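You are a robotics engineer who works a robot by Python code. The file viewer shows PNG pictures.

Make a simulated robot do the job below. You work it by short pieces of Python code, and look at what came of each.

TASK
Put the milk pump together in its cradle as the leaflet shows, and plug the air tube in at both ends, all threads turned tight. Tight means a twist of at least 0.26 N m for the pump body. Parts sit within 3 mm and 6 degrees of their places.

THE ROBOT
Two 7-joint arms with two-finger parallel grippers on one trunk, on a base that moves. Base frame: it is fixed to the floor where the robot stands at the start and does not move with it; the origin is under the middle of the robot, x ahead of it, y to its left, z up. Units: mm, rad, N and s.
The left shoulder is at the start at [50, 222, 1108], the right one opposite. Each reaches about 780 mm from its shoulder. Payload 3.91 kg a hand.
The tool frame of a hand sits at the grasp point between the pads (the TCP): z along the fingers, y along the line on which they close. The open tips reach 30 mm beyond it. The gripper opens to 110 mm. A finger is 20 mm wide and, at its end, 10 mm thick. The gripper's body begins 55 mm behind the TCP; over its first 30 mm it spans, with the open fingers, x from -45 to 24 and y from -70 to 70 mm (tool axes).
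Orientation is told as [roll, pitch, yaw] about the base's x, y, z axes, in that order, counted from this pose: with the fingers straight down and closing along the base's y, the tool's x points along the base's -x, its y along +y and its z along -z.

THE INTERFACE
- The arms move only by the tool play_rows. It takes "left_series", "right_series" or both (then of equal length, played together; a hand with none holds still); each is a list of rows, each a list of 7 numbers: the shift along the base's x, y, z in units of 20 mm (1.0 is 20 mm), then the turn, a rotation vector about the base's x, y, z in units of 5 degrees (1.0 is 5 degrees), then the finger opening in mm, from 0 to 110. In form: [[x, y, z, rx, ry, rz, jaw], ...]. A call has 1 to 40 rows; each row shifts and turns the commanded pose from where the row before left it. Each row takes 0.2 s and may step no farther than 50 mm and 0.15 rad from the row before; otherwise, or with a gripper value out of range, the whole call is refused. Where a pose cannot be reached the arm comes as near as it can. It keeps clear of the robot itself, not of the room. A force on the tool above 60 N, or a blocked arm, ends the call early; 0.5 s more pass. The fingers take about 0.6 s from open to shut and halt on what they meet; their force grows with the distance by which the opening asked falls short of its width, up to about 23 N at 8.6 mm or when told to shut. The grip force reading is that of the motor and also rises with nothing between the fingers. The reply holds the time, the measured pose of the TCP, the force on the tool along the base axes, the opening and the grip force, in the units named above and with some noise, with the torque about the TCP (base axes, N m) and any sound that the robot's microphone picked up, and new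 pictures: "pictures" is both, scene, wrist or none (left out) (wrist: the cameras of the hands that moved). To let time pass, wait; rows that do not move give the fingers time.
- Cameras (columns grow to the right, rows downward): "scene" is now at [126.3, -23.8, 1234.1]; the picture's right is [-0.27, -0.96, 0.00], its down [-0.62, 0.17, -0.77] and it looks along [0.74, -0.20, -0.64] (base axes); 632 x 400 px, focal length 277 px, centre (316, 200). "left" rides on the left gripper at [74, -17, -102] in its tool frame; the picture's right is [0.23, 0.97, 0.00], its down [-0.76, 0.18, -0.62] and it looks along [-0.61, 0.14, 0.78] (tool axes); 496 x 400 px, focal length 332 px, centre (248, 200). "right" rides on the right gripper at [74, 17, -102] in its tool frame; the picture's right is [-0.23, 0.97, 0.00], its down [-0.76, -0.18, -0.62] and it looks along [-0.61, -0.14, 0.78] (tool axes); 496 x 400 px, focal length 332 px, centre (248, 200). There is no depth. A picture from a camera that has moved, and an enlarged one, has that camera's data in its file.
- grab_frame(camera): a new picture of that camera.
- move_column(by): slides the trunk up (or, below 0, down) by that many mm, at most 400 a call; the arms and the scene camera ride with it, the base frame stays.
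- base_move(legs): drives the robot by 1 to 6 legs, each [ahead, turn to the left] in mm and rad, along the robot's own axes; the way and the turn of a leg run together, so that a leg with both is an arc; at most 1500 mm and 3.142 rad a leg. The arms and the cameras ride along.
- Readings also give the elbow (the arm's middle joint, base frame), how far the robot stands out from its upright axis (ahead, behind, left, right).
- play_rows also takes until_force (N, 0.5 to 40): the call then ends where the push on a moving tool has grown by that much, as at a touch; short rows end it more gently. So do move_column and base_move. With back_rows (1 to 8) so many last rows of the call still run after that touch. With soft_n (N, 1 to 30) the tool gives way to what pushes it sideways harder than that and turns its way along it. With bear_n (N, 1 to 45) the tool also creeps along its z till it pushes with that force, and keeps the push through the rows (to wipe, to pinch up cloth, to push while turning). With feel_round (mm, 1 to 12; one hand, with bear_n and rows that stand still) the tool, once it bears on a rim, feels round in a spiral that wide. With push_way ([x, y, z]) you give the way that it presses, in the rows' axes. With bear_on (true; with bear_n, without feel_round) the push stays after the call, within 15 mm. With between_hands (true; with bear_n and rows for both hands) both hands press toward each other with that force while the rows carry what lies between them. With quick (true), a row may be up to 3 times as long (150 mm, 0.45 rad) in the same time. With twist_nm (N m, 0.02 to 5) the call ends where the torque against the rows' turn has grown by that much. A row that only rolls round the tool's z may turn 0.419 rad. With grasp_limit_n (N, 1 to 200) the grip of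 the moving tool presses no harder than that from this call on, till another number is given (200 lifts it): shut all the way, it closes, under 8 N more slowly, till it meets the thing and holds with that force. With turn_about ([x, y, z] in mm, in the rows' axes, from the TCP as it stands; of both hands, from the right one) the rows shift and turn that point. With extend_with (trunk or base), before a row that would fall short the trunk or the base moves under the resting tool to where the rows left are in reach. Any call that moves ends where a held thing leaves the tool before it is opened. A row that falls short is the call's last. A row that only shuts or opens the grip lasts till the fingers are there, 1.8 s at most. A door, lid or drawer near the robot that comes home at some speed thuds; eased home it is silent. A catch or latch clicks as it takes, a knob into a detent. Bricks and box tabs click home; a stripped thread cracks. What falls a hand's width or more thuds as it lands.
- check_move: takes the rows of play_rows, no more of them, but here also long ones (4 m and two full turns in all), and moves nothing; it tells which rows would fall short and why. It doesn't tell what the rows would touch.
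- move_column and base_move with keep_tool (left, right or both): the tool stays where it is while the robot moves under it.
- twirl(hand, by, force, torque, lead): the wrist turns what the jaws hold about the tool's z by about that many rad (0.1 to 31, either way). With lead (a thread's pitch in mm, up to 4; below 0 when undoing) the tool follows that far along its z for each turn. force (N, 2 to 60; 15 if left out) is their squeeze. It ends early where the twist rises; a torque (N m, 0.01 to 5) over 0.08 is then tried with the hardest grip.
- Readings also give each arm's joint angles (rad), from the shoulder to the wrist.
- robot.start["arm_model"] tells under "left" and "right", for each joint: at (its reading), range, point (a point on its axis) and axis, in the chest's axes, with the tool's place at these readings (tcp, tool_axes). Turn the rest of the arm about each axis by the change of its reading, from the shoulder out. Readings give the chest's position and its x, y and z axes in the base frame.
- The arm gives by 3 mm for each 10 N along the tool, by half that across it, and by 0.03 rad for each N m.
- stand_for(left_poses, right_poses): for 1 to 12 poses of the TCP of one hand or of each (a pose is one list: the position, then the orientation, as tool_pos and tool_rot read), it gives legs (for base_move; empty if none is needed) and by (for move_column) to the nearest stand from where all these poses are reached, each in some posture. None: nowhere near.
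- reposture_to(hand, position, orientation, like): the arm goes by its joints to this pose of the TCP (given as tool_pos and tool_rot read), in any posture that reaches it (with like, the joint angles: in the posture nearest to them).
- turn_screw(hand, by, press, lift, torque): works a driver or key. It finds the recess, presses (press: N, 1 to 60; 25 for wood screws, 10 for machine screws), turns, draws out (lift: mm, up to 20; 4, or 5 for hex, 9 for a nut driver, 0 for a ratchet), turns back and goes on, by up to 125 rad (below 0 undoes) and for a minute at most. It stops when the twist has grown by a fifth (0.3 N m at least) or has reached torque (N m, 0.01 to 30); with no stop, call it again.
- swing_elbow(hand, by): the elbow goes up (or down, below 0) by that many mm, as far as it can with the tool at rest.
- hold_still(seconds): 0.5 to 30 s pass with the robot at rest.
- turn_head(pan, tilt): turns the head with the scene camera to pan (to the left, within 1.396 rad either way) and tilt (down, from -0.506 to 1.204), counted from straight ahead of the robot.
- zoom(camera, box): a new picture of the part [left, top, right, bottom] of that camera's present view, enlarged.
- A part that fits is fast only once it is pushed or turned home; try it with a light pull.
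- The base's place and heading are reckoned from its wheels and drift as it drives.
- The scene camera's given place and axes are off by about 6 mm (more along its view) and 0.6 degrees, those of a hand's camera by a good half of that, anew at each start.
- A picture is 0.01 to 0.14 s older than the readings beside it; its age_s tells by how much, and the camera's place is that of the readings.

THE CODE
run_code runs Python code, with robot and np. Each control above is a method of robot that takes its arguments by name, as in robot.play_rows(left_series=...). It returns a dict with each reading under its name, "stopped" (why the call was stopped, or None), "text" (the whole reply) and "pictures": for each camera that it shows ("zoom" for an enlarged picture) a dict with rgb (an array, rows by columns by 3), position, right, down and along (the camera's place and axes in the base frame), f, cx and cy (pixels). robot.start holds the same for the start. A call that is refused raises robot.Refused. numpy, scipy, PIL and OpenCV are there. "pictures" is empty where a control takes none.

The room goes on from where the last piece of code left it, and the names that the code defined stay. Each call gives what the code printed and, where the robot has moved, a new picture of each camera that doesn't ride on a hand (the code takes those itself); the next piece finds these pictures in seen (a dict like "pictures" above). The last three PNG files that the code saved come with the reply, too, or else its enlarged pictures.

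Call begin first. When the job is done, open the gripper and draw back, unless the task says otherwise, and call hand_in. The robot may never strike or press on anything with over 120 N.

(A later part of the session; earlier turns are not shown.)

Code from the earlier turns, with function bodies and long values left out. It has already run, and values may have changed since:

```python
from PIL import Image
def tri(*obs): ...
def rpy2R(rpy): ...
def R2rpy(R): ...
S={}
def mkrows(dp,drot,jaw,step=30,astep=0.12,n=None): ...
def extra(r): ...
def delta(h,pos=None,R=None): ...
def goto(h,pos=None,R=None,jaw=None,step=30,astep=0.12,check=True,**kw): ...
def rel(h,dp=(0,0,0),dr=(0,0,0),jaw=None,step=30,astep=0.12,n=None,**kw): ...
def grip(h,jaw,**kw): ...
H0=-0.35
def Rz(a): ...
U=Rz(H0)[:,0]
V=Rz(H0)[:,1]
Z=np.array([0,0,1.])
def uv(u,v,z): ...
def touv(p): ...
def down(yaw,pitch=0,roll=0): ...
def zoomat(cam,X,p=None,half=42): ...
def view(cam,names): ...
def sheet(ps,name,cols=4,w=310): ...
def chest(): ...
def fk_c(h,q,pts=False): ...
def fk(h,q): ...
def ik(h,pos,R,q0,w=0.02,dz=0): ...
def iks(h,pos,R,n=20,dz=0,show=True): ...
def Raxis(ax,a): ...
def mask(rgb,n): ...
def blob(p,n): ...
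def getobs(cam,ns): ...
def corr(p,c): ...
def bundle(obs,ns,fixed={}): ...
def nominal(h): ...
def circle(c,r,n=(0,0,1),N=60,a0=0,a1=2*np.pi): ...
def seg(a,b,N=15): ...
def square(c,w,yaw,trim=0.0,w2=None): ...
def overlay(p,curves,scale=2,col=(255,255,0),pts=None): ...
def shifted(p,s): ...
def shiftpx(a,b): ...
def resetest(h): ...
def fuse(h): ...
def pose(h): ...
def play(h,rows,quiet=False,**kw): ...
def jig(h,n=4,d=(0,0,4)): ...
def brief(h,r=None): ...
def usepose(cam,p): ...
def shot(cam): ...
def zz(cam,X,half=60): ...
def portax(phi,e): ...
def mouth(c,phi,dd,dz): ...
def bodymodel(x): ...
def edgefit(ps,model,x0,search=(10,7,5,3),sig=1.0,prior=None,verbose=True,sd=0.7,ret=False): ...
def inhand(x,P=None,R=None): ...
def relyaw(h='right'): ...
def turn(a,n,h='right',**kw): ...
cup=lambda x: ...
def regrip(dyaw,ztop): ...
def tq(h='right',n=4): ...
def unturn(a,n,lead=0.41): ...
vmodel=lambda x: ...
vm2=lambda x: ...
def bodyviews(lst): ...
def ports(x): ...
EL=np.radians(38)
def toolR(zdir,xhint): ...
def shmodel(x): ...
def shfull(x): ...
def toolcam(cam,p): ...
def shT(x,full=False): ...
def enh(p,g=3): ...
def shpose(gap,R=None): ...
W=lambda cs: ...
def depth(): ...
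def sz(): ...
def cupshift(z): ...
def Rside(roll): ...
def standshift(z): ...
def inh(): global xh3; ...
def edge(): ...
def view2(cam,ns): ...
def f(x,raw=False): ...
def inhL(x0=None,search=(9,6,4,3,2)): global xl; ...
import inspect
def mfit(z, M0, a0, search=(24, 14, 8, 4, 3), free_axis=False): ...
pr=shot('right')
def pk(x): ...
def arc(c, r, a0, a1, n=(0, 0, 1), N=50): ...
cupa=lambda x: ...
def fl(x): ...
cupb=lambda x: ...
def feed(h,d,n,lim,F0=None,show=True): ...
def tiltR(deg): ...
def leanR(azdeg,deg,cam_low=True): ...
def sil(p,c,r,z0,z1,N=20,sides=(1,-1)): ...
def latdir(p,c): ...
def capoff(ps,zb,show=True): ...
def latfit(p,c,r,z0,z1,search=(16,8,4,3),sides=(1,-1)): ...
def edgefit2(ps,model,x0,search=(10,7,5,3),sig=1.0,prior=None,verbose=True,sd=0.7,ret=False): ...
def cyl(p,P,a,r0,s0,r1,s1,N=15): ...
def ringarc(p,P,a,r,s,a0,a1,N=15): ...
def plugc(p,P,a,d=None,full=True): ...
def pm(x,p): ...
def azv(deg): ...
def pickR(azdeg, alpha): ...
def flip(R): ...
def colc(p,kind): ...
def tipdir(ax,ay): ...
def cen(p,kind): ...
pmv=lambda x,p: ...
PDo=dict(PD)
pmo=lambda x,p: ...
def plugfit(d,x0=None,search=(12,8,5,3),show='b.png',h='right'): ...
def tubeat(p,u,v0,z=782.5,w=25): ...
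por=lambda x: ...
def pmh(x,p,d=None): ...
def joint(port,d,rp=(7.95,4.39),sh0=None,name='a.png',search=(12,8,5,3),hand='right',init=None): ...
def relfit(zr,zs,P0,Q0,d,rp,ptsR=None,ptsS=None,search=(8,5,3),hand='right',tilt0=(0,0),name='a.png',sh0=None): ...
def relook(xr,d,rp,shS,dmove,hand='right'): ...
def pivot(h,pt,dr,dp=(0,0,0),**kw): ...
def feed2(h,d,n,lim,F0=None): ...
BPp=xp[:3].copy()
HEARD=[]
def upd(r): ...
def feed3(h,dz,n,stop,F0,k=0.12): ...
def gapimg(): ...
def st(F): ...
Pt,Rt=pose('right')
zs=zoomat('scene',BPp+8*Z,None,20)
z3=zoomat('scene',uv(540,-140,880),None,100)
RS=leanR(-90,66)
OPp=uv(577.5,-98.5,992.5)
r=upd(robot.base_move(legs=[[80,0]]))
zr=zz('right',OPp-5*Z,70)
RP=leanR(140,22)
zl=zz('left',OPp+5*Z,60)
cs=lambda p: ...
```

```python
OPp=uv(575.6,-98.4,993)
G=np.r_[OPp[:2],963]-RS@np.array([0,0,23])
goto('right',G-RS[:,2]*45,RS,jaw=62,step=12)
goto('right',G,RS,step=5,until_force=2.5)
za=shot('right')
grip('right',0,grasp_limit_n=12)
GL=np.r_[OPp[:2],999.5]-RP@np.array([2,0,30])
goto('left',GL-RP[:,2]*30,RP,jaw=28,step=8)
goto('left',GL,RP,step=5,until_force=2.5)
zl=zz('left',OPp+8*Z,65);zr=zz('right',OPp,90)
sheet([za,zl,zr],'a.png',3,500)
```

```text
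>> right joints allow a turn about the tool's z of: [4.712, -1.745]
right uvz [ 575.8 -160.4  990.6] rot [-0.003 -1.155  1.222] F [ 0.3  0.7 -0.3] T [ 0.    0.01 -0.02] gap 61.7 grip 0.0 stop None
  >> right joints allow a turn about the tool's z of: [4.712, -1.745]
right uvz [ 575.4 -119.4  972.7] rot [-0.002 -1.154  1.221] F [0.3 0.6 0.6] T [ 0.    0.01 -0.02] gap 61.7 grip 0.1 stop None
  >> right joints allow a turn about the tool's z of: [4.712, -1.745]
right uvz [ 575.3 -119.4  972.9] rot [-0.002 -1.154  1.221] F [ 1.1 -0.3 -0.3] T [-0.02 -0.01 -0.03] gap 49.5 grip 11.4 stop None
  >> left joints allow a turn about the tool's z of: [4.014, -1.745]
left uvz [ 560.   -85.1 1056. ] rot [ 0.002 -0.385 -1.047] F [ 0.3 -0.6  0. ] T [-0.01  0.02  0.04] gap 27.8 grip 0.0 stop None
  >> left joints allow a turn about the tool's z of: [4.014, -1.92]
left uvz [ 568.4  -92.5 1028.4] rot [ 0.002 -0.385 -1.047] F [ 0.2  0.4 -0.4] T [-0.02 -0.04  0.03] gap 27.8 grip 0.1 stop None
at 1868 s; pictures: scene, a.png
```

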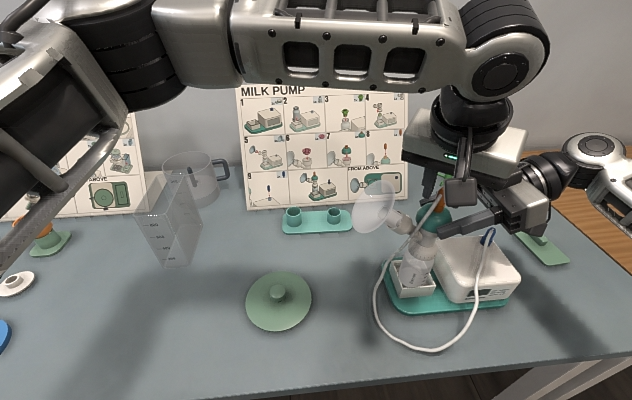

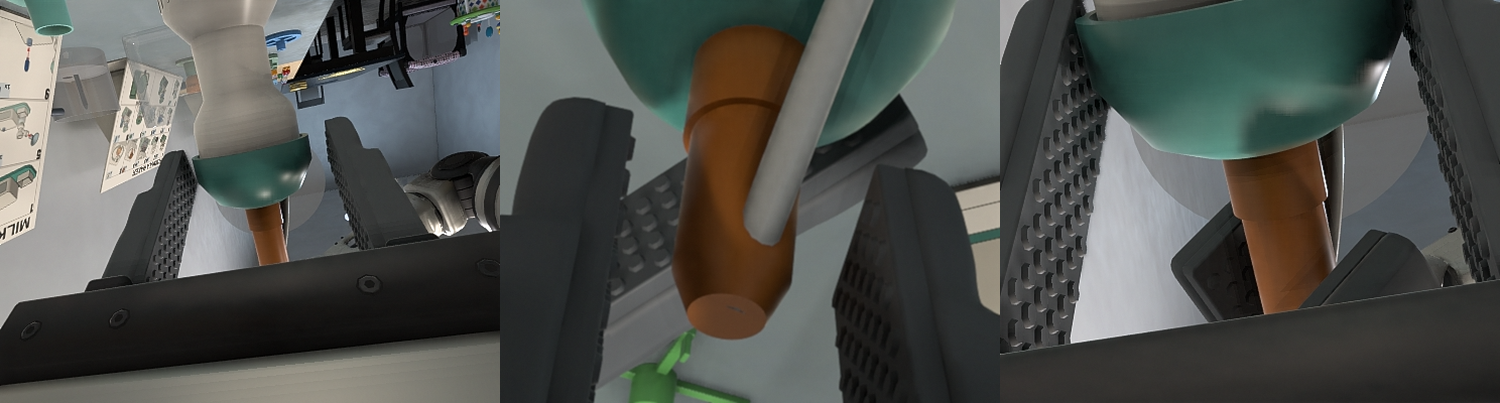

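```python
grip('left',19)
F1=tq('left',4)[1]
grip('left',0,grasp_limit_n=3);upd(robot.hold_still(seconds=1))
ims=[zz('right',OPp,45)]
for i in range(6):
    rel('left',(0,0,0.8),quiet=True);F=tq('left',4)[1]-F1;print(np.array([F@U,F@V,F[2]]).round(1),S['left_grasp_force'],S['left_finger_gap'])
    ims.append(zz('right',OPp,45))
    if F[2]<-2.9 and i>=3: break
sheet([ims[0],ims[len(ims)//2],ims[-1]],'a.png',3,500)
```

```text
>> left joints allow a turn about the tool's z of: [4.014, -1.92]
left uvz [ 568.4  -92.5 1028.4] rot [ 0.002 -0.385 -1.047] F [ 0.7 -0.2  0.1] T [ 0.07 -0.02  0.  ] gap 19.1 grip 0.1 stop None
  >> left joints allow a turn about the tool's z of: [4.014, -1.92]
left uvz [ 568.4  -92.5 1028.4] rot [ 0.002 -0.385 -1.047] F [-0.5 -0.6  0.9] T [-0.01  0.03  0.03] gap 13.7 grip 3.3 stop None
[-0.1 -0.5  0.3] 3.4 13.7
[ 0.2 -1.  -1.7] 3.5 13.7
[ 0.2 -1.2 -2.1] 3.4 13.7
[-0.2 -0.8 -4.2] 3.2 13.7
at 1883 s; pictures: scene, a.png
```

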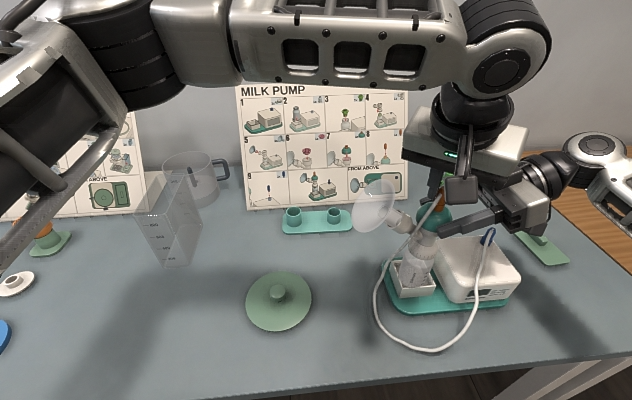

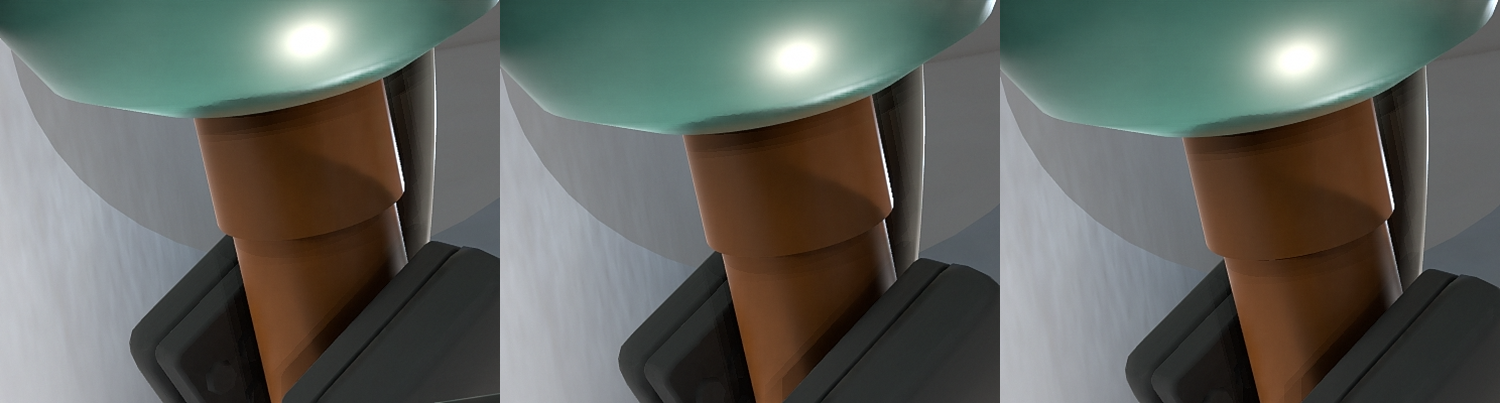

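```python
rel('left',(0,0,-3.6),step=1.2,quiet=True);print((tq('left',3)[1]-F1).round(1))
grip('left',30,grasp_limit_n=200)
rel('left',-RP[:,2]*45,step=6,until_force=3)
zl=zz('left',OPp+5*Z,60)
rel('left',-RP[:,2]*30,step=10)
print(tq('right',3)[1])
grip('right',62)
rel('right',-RS[:,2]*60,step=6,until_force=3)
zr=zz('right',OPp-25*Z,110)
sheet([zl,zr],'a.png',2,640)
```

```text
[-0.3  0.4  2.5]
  >> left joints allow a turn about the tool's z of: [4.014, -1.92]
left uvz [ 568.5  -92.5 1028.5] rot [ 0.    -0.384 -1.046] F [-0.1 -0.2 -0.1] T [ 0.   -0.01  0.  ] gap 29.8 grip 0.0 stop None
  >> left joints allow a turn about the tool's z of: [4.014, -1.745]
left uvz [ 555.4  -81.6 1070.3] rot [ 0.002 -0.384 -1.048] F [ 0.2  0.1 -0.1] T [0.02 0.   0.03] gap 29.8 grip 0.1 stop None
  >> left joints allow a turn about the tool's z of: [4.014, -1.92]
left uvz [ 546.6  -74.7 1098. ] rot [ 0.    -0.384 -1.047] F [0.3 0.8 0.3] T [ 0.   -0.03 -0.01] gap 29.8 grip 0.0 stop None
[ 0.133  0.033 -0.1  ]
  >> right joints allow a turn about the tool's z of: [4.712, -1.745]
right uvz [ 575.2 -119.6  972.9] rot [-0.002 -1.156  1.222] F [-0.2  0.3 -0.2] T [-0.02  0.01 -0.01] gap 61.7 grip 0.0 stop None
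  >> right joints allow a turn about the tool's z of: [4.712, -1.745]
right uvz [ 575.4 -174.4  997.3] rot [-0.002 -1.156  1.22 ] F [0.3 0.3 0.7] T [-0.03  0.04 -0.02] gap 61.7 grip 0.1 stop None
at 1895 s; pictures: scene, a.png
```

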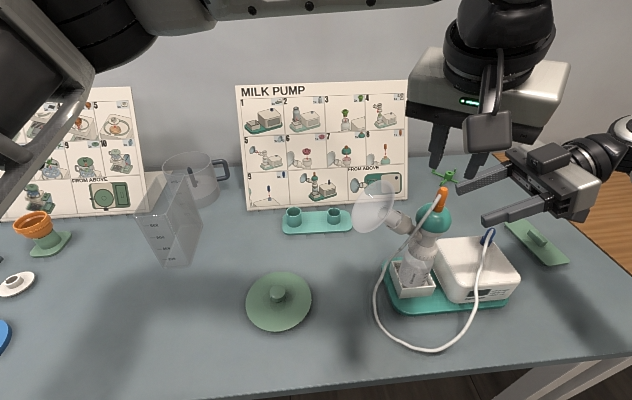

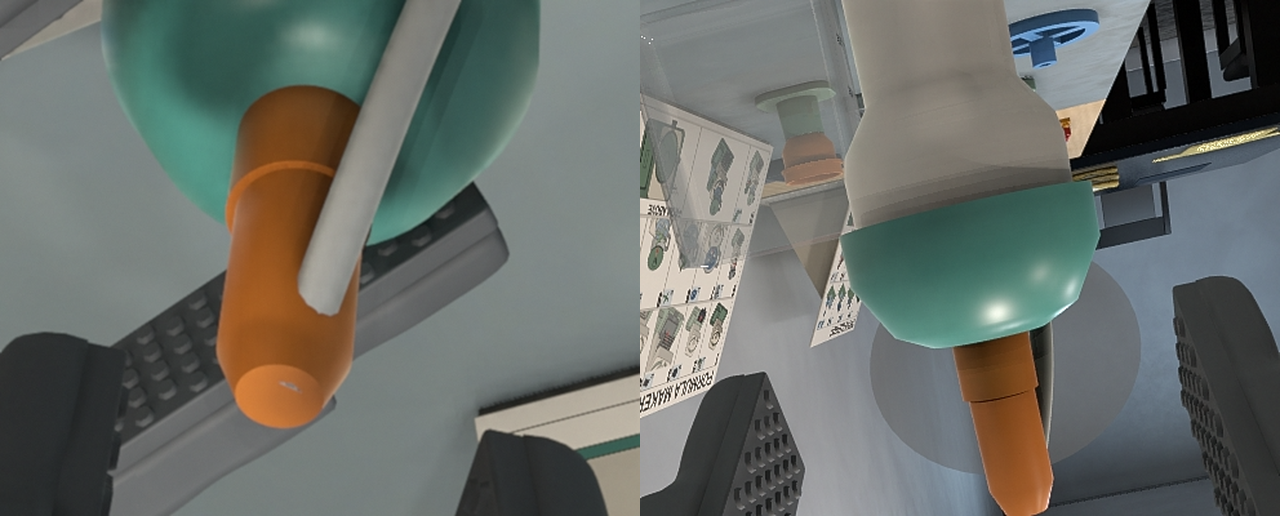

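```python
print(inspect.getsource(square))
goto('right',uv(577,-260,1060),RS,step=15)
RV=leanR(172,12)
goto('left',uv(470,-85,1060),RV,jaw=100,step=15)
jig('left',2,d=(0,0,3))
pl=shot('left');zl=zz('left',uv(575,-98,810),50)
RV2=leanR(-25,15)
goto('right',uv(680,-150,1060),RV2,jaw=100,step=20)
goto('right',uv(680,-130,960),RV2,step=15)
jig('right',2,d=(0,0,3))
pr=shot('right');zr=zz('right',uv(575,-98,810),60)
sheet([pl,zl,pr,zr],'a.png',2,640)
```

```text
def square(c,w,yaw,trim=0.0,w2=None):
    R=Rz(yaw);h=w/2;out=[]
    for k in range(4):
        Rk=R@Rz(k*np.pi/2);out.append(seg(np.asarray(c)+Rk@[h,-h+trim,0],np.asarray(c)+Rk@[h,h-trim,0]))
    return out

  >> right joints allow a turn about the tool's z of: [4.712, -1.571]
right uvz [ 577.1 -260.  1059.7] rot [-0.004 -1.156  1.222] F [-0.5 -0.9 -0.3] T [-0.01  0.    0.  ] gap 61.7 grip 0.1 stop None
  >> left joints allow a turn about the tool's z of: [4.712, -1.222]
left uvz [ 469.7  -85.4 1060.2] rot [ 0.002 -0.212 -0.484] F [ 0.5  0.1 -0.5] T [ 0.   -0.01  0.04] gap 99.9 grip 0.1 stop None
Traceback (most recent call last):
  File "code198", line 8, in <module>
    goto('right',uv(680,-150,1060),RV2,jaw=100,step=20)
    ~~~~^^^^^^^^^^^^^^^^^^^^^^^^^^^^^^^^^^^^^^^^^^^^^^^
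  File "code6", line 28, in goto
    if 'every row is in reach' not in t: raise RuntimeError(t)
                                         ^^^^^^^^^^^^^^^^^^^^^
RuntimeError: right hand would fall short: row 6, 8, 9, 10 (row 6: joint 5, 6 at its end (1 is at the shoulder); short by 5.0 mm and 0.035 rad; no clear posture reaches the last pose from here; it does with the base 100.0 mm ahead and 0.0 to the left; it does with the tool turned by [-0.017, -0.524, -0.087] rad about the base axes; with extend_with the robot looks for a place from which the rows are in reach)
at 1902 s; pictures: scene, 3429_zoom.png
```

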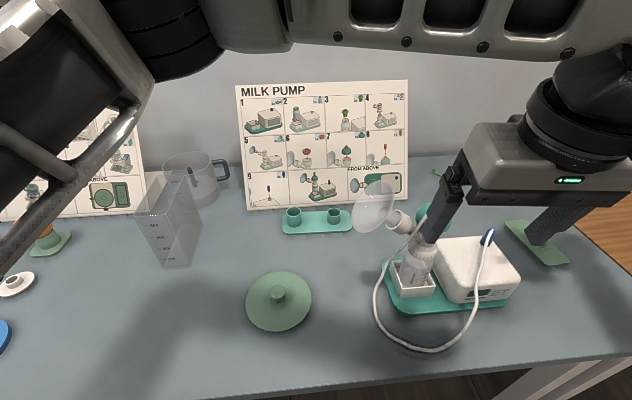

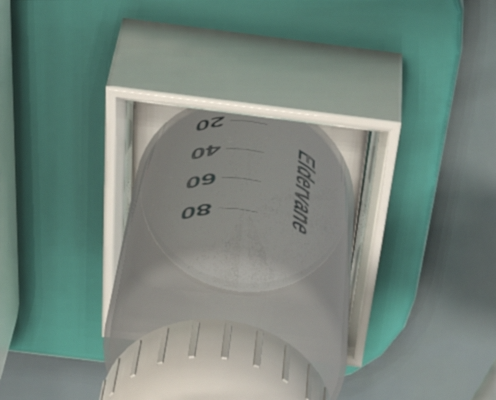

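```python
WC=uv(575,-98,812)
views=[(pl,zl)]
goto('left',uv(520,-20,1110),leanR(130,12),step=20)
goto('left',uv(640,-20,1100),leanR(50,12),step=20)
goto('left',uv(665,-45,1075),leanR(25,8),step=15)
jig('left',2,d=(0,0,3))
views.append((shot('left'),zz('left',WC,50)))
goto('right',uv(480,-200,1040),leanR(-140,15),jaw=100,step=20)
goto('right',uv(478,-160,990),leanR(-155,15),step=15)
jig('right',2,d=(0,0,3))
views.append((shot('right'),zz('right',WC,55)))
sheet([v[0] for v in views]+[v[1] for v in views if v[1] is not None],'a.png',3,520)
```

```text
>> left joints allow a turn about the tool's z of: [4.014, -2.094]
left uvz [ 520.   -19.9 1109.9] rot [-0.003 -0.209 -1.227] F [ 0.4  0.5 -0.4] T [-0.01  0.02 -0.01] gap 99.9 grip 0.0 stop None
  >> left joints allow a turn about the tool's z of: [2.094, -4.014]
left uvz [ 640.   -19.8 1099.6] rot [-0.005 -0.208 -2.617] F [-0.1 -0.4  0.3] T [ 0.   -0.01  0.  ] gap 99.9 grip 0.1 stop None
  >> left joints allow a turn about the tool's z of: [1.396, -4.538]
left uvz [ 665.   -45.  1075.1] rot [-0.006 -0.137 -3.053] F [-0.6  0.4 -0.2] T [ 0.   -0.02  0.  ] gap 99.9 grip 0.0 stop None
  >> right joints allow a turn about the tool's z of: [2.967, -2.967]
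right uvz [ 480.  -200.1 1040.2] rot [-0.003 -0.267  0.343] F [ 0.1  0.4 -0.9] T [-0.02 -0.01 -0.06] gap 99.7 grip 0.1 stop None
  >> right joints allow a turn about the tool's z of: [2.618, -3.316]
right uvz [ 478.  -159.6  990.2] rot [ 0.001 -0.257  0.087] F [-0.6 -0.8  0.9] T [-0.03  0.   -0.02] gap 99.7 grip 0.0 stop None
at 1917 s; pictures: scene, a.png
```

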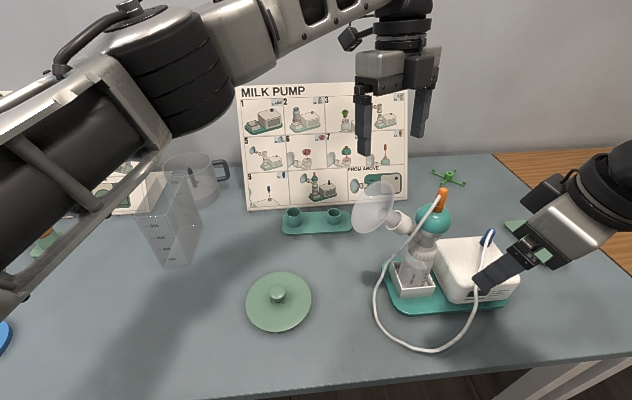

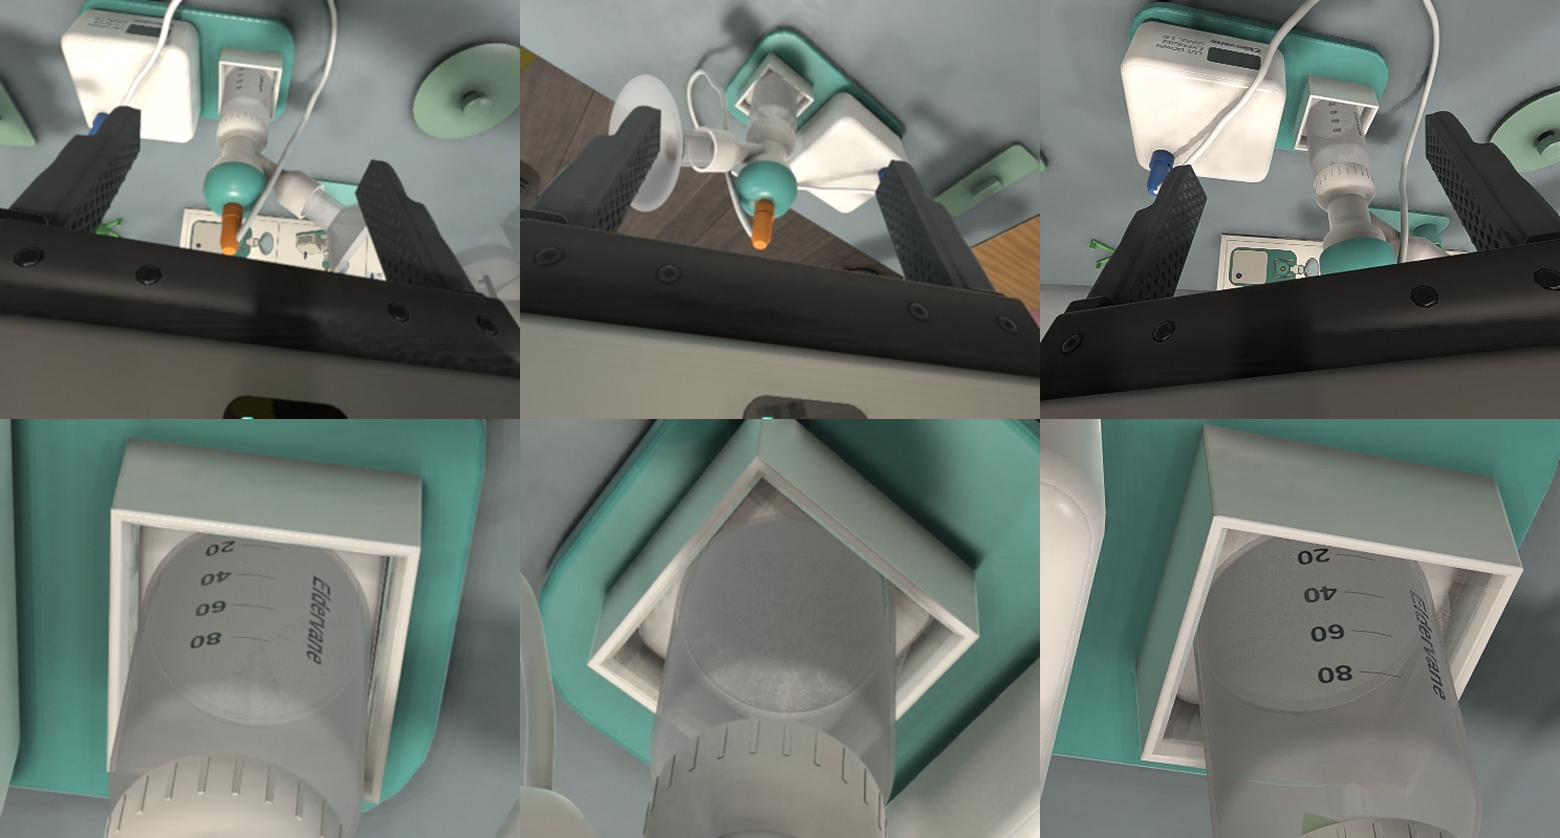

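```python
s=496/520
z1,z2,z3=[v[1] for v in views]
A,r1=tri((z1,112*s,91*s),(z3,175*s,97*s))
B,r2=tri((z1,420*s,128*s),(z2,68*s,246*s),(z3,482*s,150*s))
C,r3=tri((z2,458*s,217*s),(z3,103*s,339*s))
print(touv(A),touv(B),touv(C),r1,r2,r3)
c0=(B+C)/2;w0=np.linalg.norm(B-C)/np.sqrt(2);y0=np.arctan2((B-A)[1],(B-A)[0])-np.pi/2
print(touv(c0),w0,y0-H0)
xw,cm=edgefit([z1,z2,z3],lambda x:square(x[:3],x[3],x[4],trim=2),np.r_[c0,w0,y0],search=(5,3,2.5),ret=True,sd=1.2)
print('well',touv(xw[:3]),xw[3],xw[4]-H0)
b0,res=tri((cm[0],258*s,(628-419)*s),(cm[1],(786-520)*s,(616-419)*s),(cm[2],(1314-1040)*s,(622-419)*s));print(touv(b0),res)
def bm(x,p): return [circle(x[:3],x[3],N=80)]+cyl(p,x[:3],Z+x[4]*U+x[5]*V,x[3],12,x[3],45,20)
xbt,cm2=edgefit2([dict(p,chroma=False) for p in cm],bm,np.r_[b0,23,0,0],search=(7,5,3),ret=True,sd=0.01)
e=xbt[:3]-xw[:3];print('bottle base - well',e@U,e@V,'z',xbt[2],'tilt',xbt[4:6])
sheet([overlay(p,square(xw[:3],xw[3],xw[4])+bm(xbt,p)) for p in cm],'a.png',3,560)
p1,p2=views[0][0],views[1][0]
t,res=tri((p1,229*s,248*s),(p2,(761-520)*s,243*s));print('plug top',touv(t),res)
```

```text
[ 545.278 -128.512  822.732] [546.348 -67.241 822.724] [ 606.541 -129.362  822.259] [0.2, 0.2] [0.2, 0.1, 0.2] [0.2, 0.2]
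[576.444 -98.301 822.492] 61.16581263008938 -0.017452571849367993
fit [ 507.269 -290.058  823.094   61.578   -0.368] median res px 0.29 n 147 shifts [-0.1 -0.3  0.1  0.6  0.1 -0.2]
well [575.975 -98.531 823.094] 61.57825567615498 -0.018092685154194432
[576.368 -98.635 807.723] [0.2, 0.1, 0.3]
fit [ 507.515 -290.313  808.502   23.972    0.054    0.014] median res px 0.77 n 245 shifts [ 0.  0.  0.  0. -0. -0.]
bottle base - well 0.3184594566554358 -0.1548598566750015 z 808.5017123871024 tilt [0.054 0.014]
plug top [ 575.808  -98.513 1016.358] [0.1, 0.1]
at 1917 s; pictures: a.png
```

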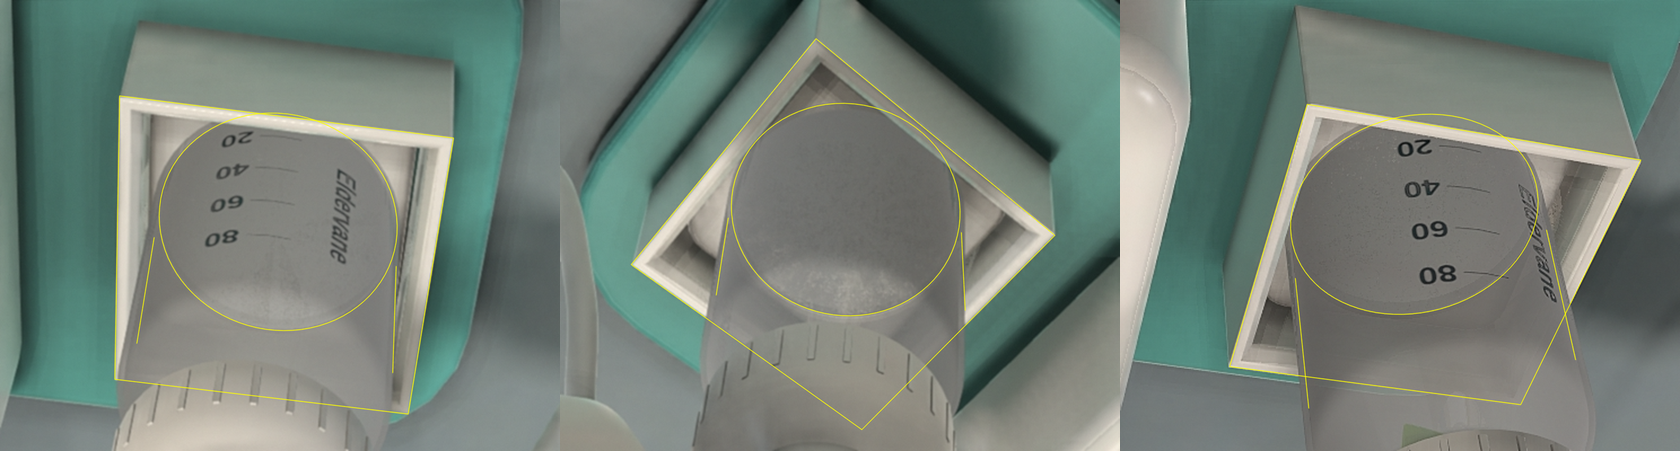

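```python
goto('right',uv(470,-280,1080),leanR(-140,15),step=20)
AX=np.r_[xw[:2],963.5]
def shm(x):
    M=mouth(AX,x[0],61.6,0.2);a=portax(x[0],EL)
    return [circle(M+x[1]*a,42,a,90),circle(M,16.55,a)]
goto('left',uv(655,10,1095),leanR(40,12),jaw=108,step=15)
jig('left',2,d=(0,0,3))
Mq=mouth(AX,H0+1.55,61.6,0.2)+25*portax(H0+1.55,EL)
za=zz('left',Mq,110)
goto('left',uv(600,70,1105),leanR(85,15),step=15)
jig('left',2,d=(0,0,3))
zb=zz('left',Mq,110)
xs,cm=edgefit([za,zb],shm,[H0+1.545,46],search=(12,8,5,3),ret=True,sd=0.4)
print('azimuth rel. well (deg from ideal)',np.degrees(xs[0]-xw[4]-np.pi/2),'rim from mouth',xs[1])
sheet([overlay(p,shm(xs)) for p in cm],'a.png',2,700)
```

```text
>> right joints allow a turn about the tool's z of: [3.316, -2.618]
right uvz [ 469.9 -280.1 1079.8] rot [ 0.002 -0.259  0.351] F [ 0.4 -0.6 -0.2] T [0.   0.01 0.01] gap 99.7 grip 0.1 stop None
  >> left joints allow a turn about the tool's z of: [1.745, -4.189]
left uvz [ 655.    10.1 1095.2] rot [ 0.006 -0.21  -2.793] F [0.  0.2 0.6] T [ 0.    0.01 -0.03] gap 107.8 grip 0.1 stop None
  >> left joints allow a turn about the tool's z of: [2.793, -3.665]
left uvz [ 600.1   70.1 1104.7] rot [-0.002 -0.259 -2.001] F [-0.3  0.6  0.2] T [-0.01 -0.05 -0.01] gap 107.8 grip 0.0 stop None
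fit [ 1.174 47.039] median res px 0.33 n 272 shifts [-0.2 -0.4 -0.3 -0.6]
azimuth rel. well (deg from ideal) -1.6486608844123554 rim from mouth 47.038735866496275
at 1926 s; pictures: scene, a.png
```

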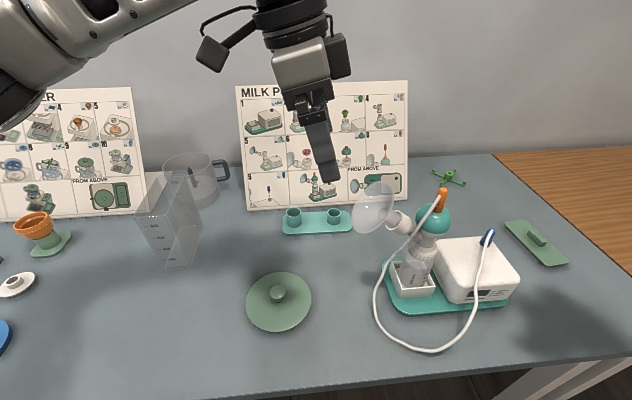

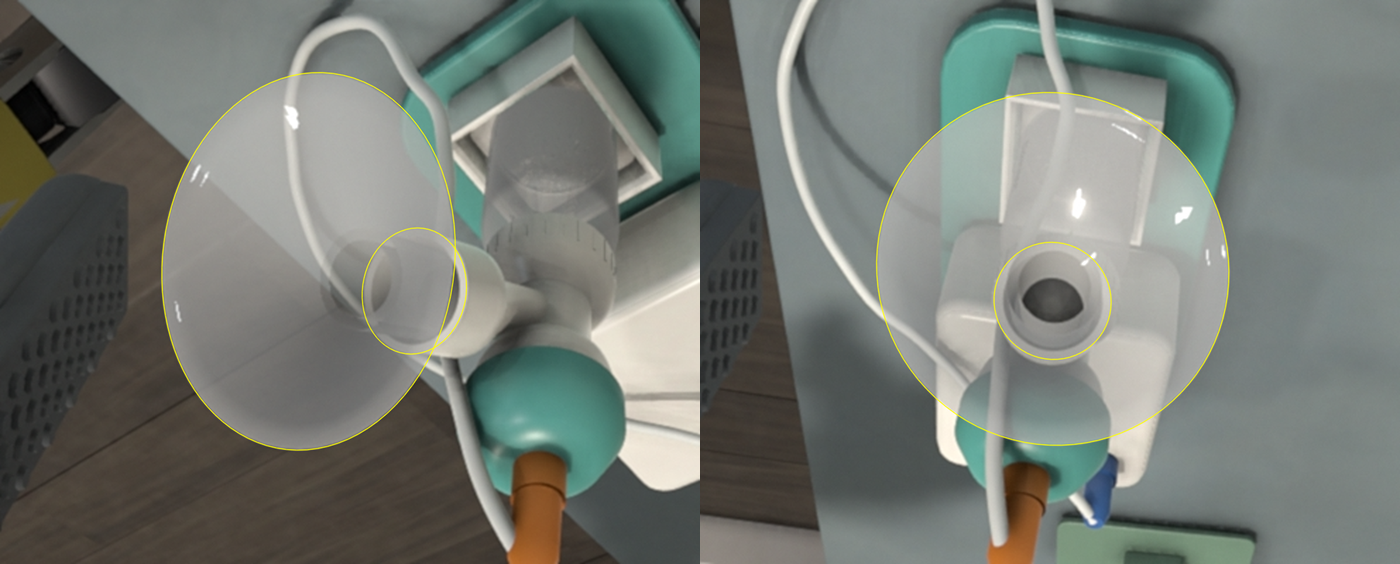

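```python
goto('left',uv(560,200,1130),leanR(85,15),step=25)
goto('left',uv(560,400,1130),leanR(100,10),step=25)
goto('right',uv(420,-400,1120),leanR(-140,15),step=25)
za=zoomat('scene',uv(560,-110,890),None,125)
for i in range(2): upd(robot.hold_still(seconds=30))
zb=zoomat('scene',uv(560,-110,890),None,125)
d=np.clip(np.abs(za['rgb'].astype(int)-zb['rgb'].astype(int))*3,0,255).astype(np.uint8)
sheet([za,d],'a.png',2,632);Image.fromarray(zb['rgb']).resize((1264,800),Image.LANCZOS).save('b.png')
print(HEARD[-4:],S['left_finger_gap'],S['right_finger_gap'],S['left_contact_force'],S['right_contact_force'])
```

```text
>> left joints allow a turn about the tool's z of: [2.967, -3.316]
left uvz [ 559.9  199.5 1129.8] rot [ 0.001 -0.264 -2.008] F [-0.7  0.1 -0.4] T [ 0.01 -0.04  0.  ] gap 107.8 grip 0.1 stop None
  >> left joints allow a turn about the tool's z of: [2.443, -3.316]
left uvz [ 559.6  400.6 1130. ] rot [ 0.008 -0.179 -1.746] F [-0.2  0.6  0. ] T [ 0.03 -0.04  0.  ] gap 107.8 grip 0.0 stop None
  >> right joints allow a turn about the tool's z of: [3.665, -2.269]
right uvz [ 419.6 -400.1 1119.8] rot [ 0.005 -0.26   0.351] F [ 0.2 -1.2  0.1] T [ 0.01  0.   -0.02] gap 99.7 grip 0.0 stop None
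[(1778.8, 'heard: pop'), (1808.6, 'heard: snap')] 107.8 99.7 [-0.4, 0.7, -0.5] [1.1, -0.6, 0.5]
at 1992 s; pictures: scene, a.png, b.png
```

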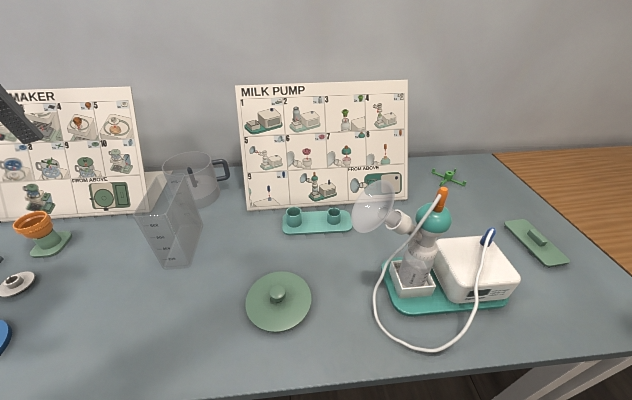

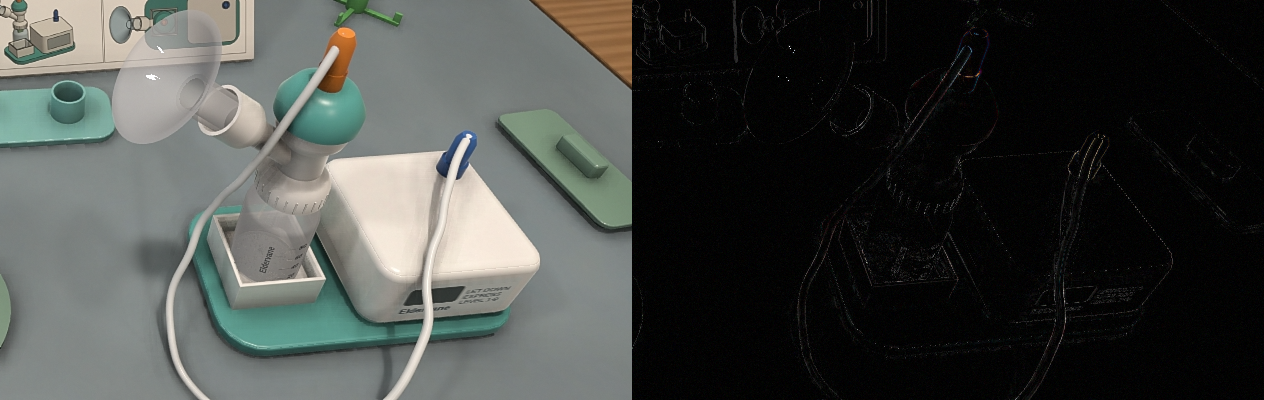

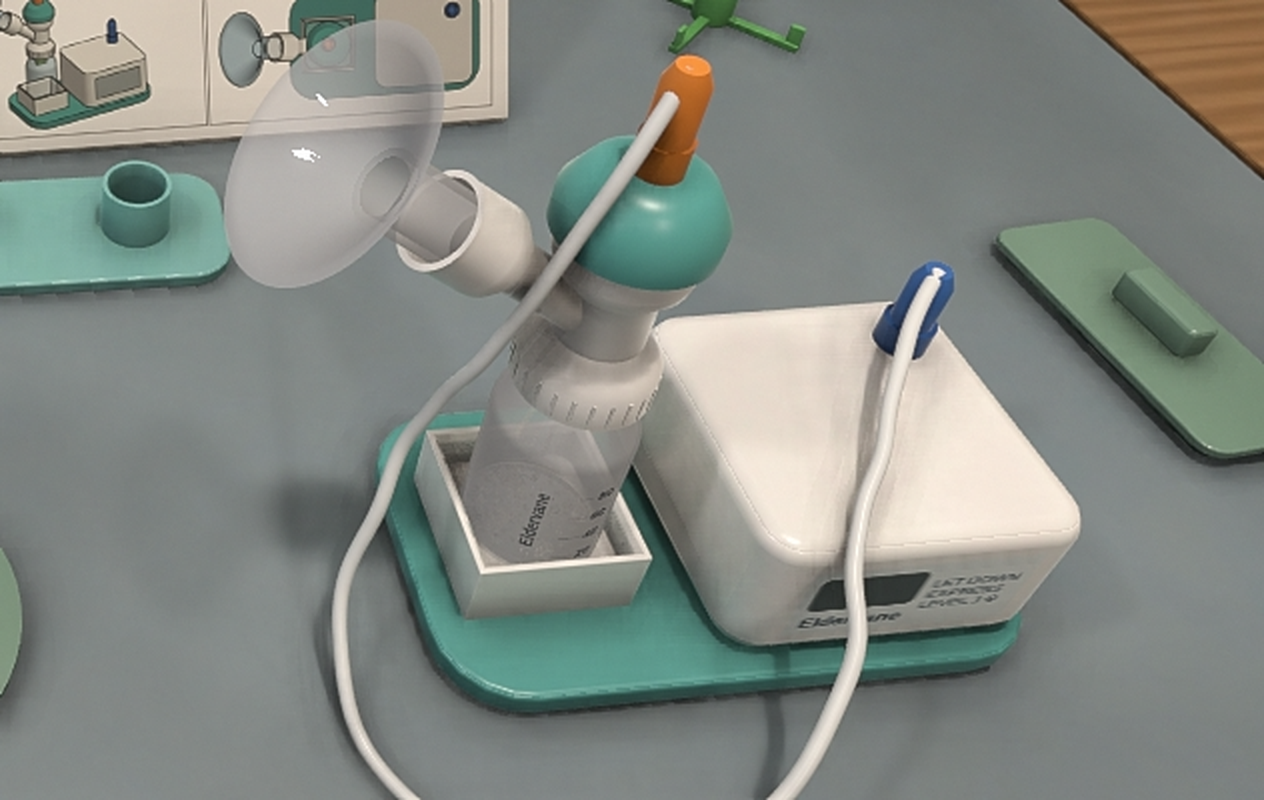

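Request:
hand_in()

```text
Handed in.
```

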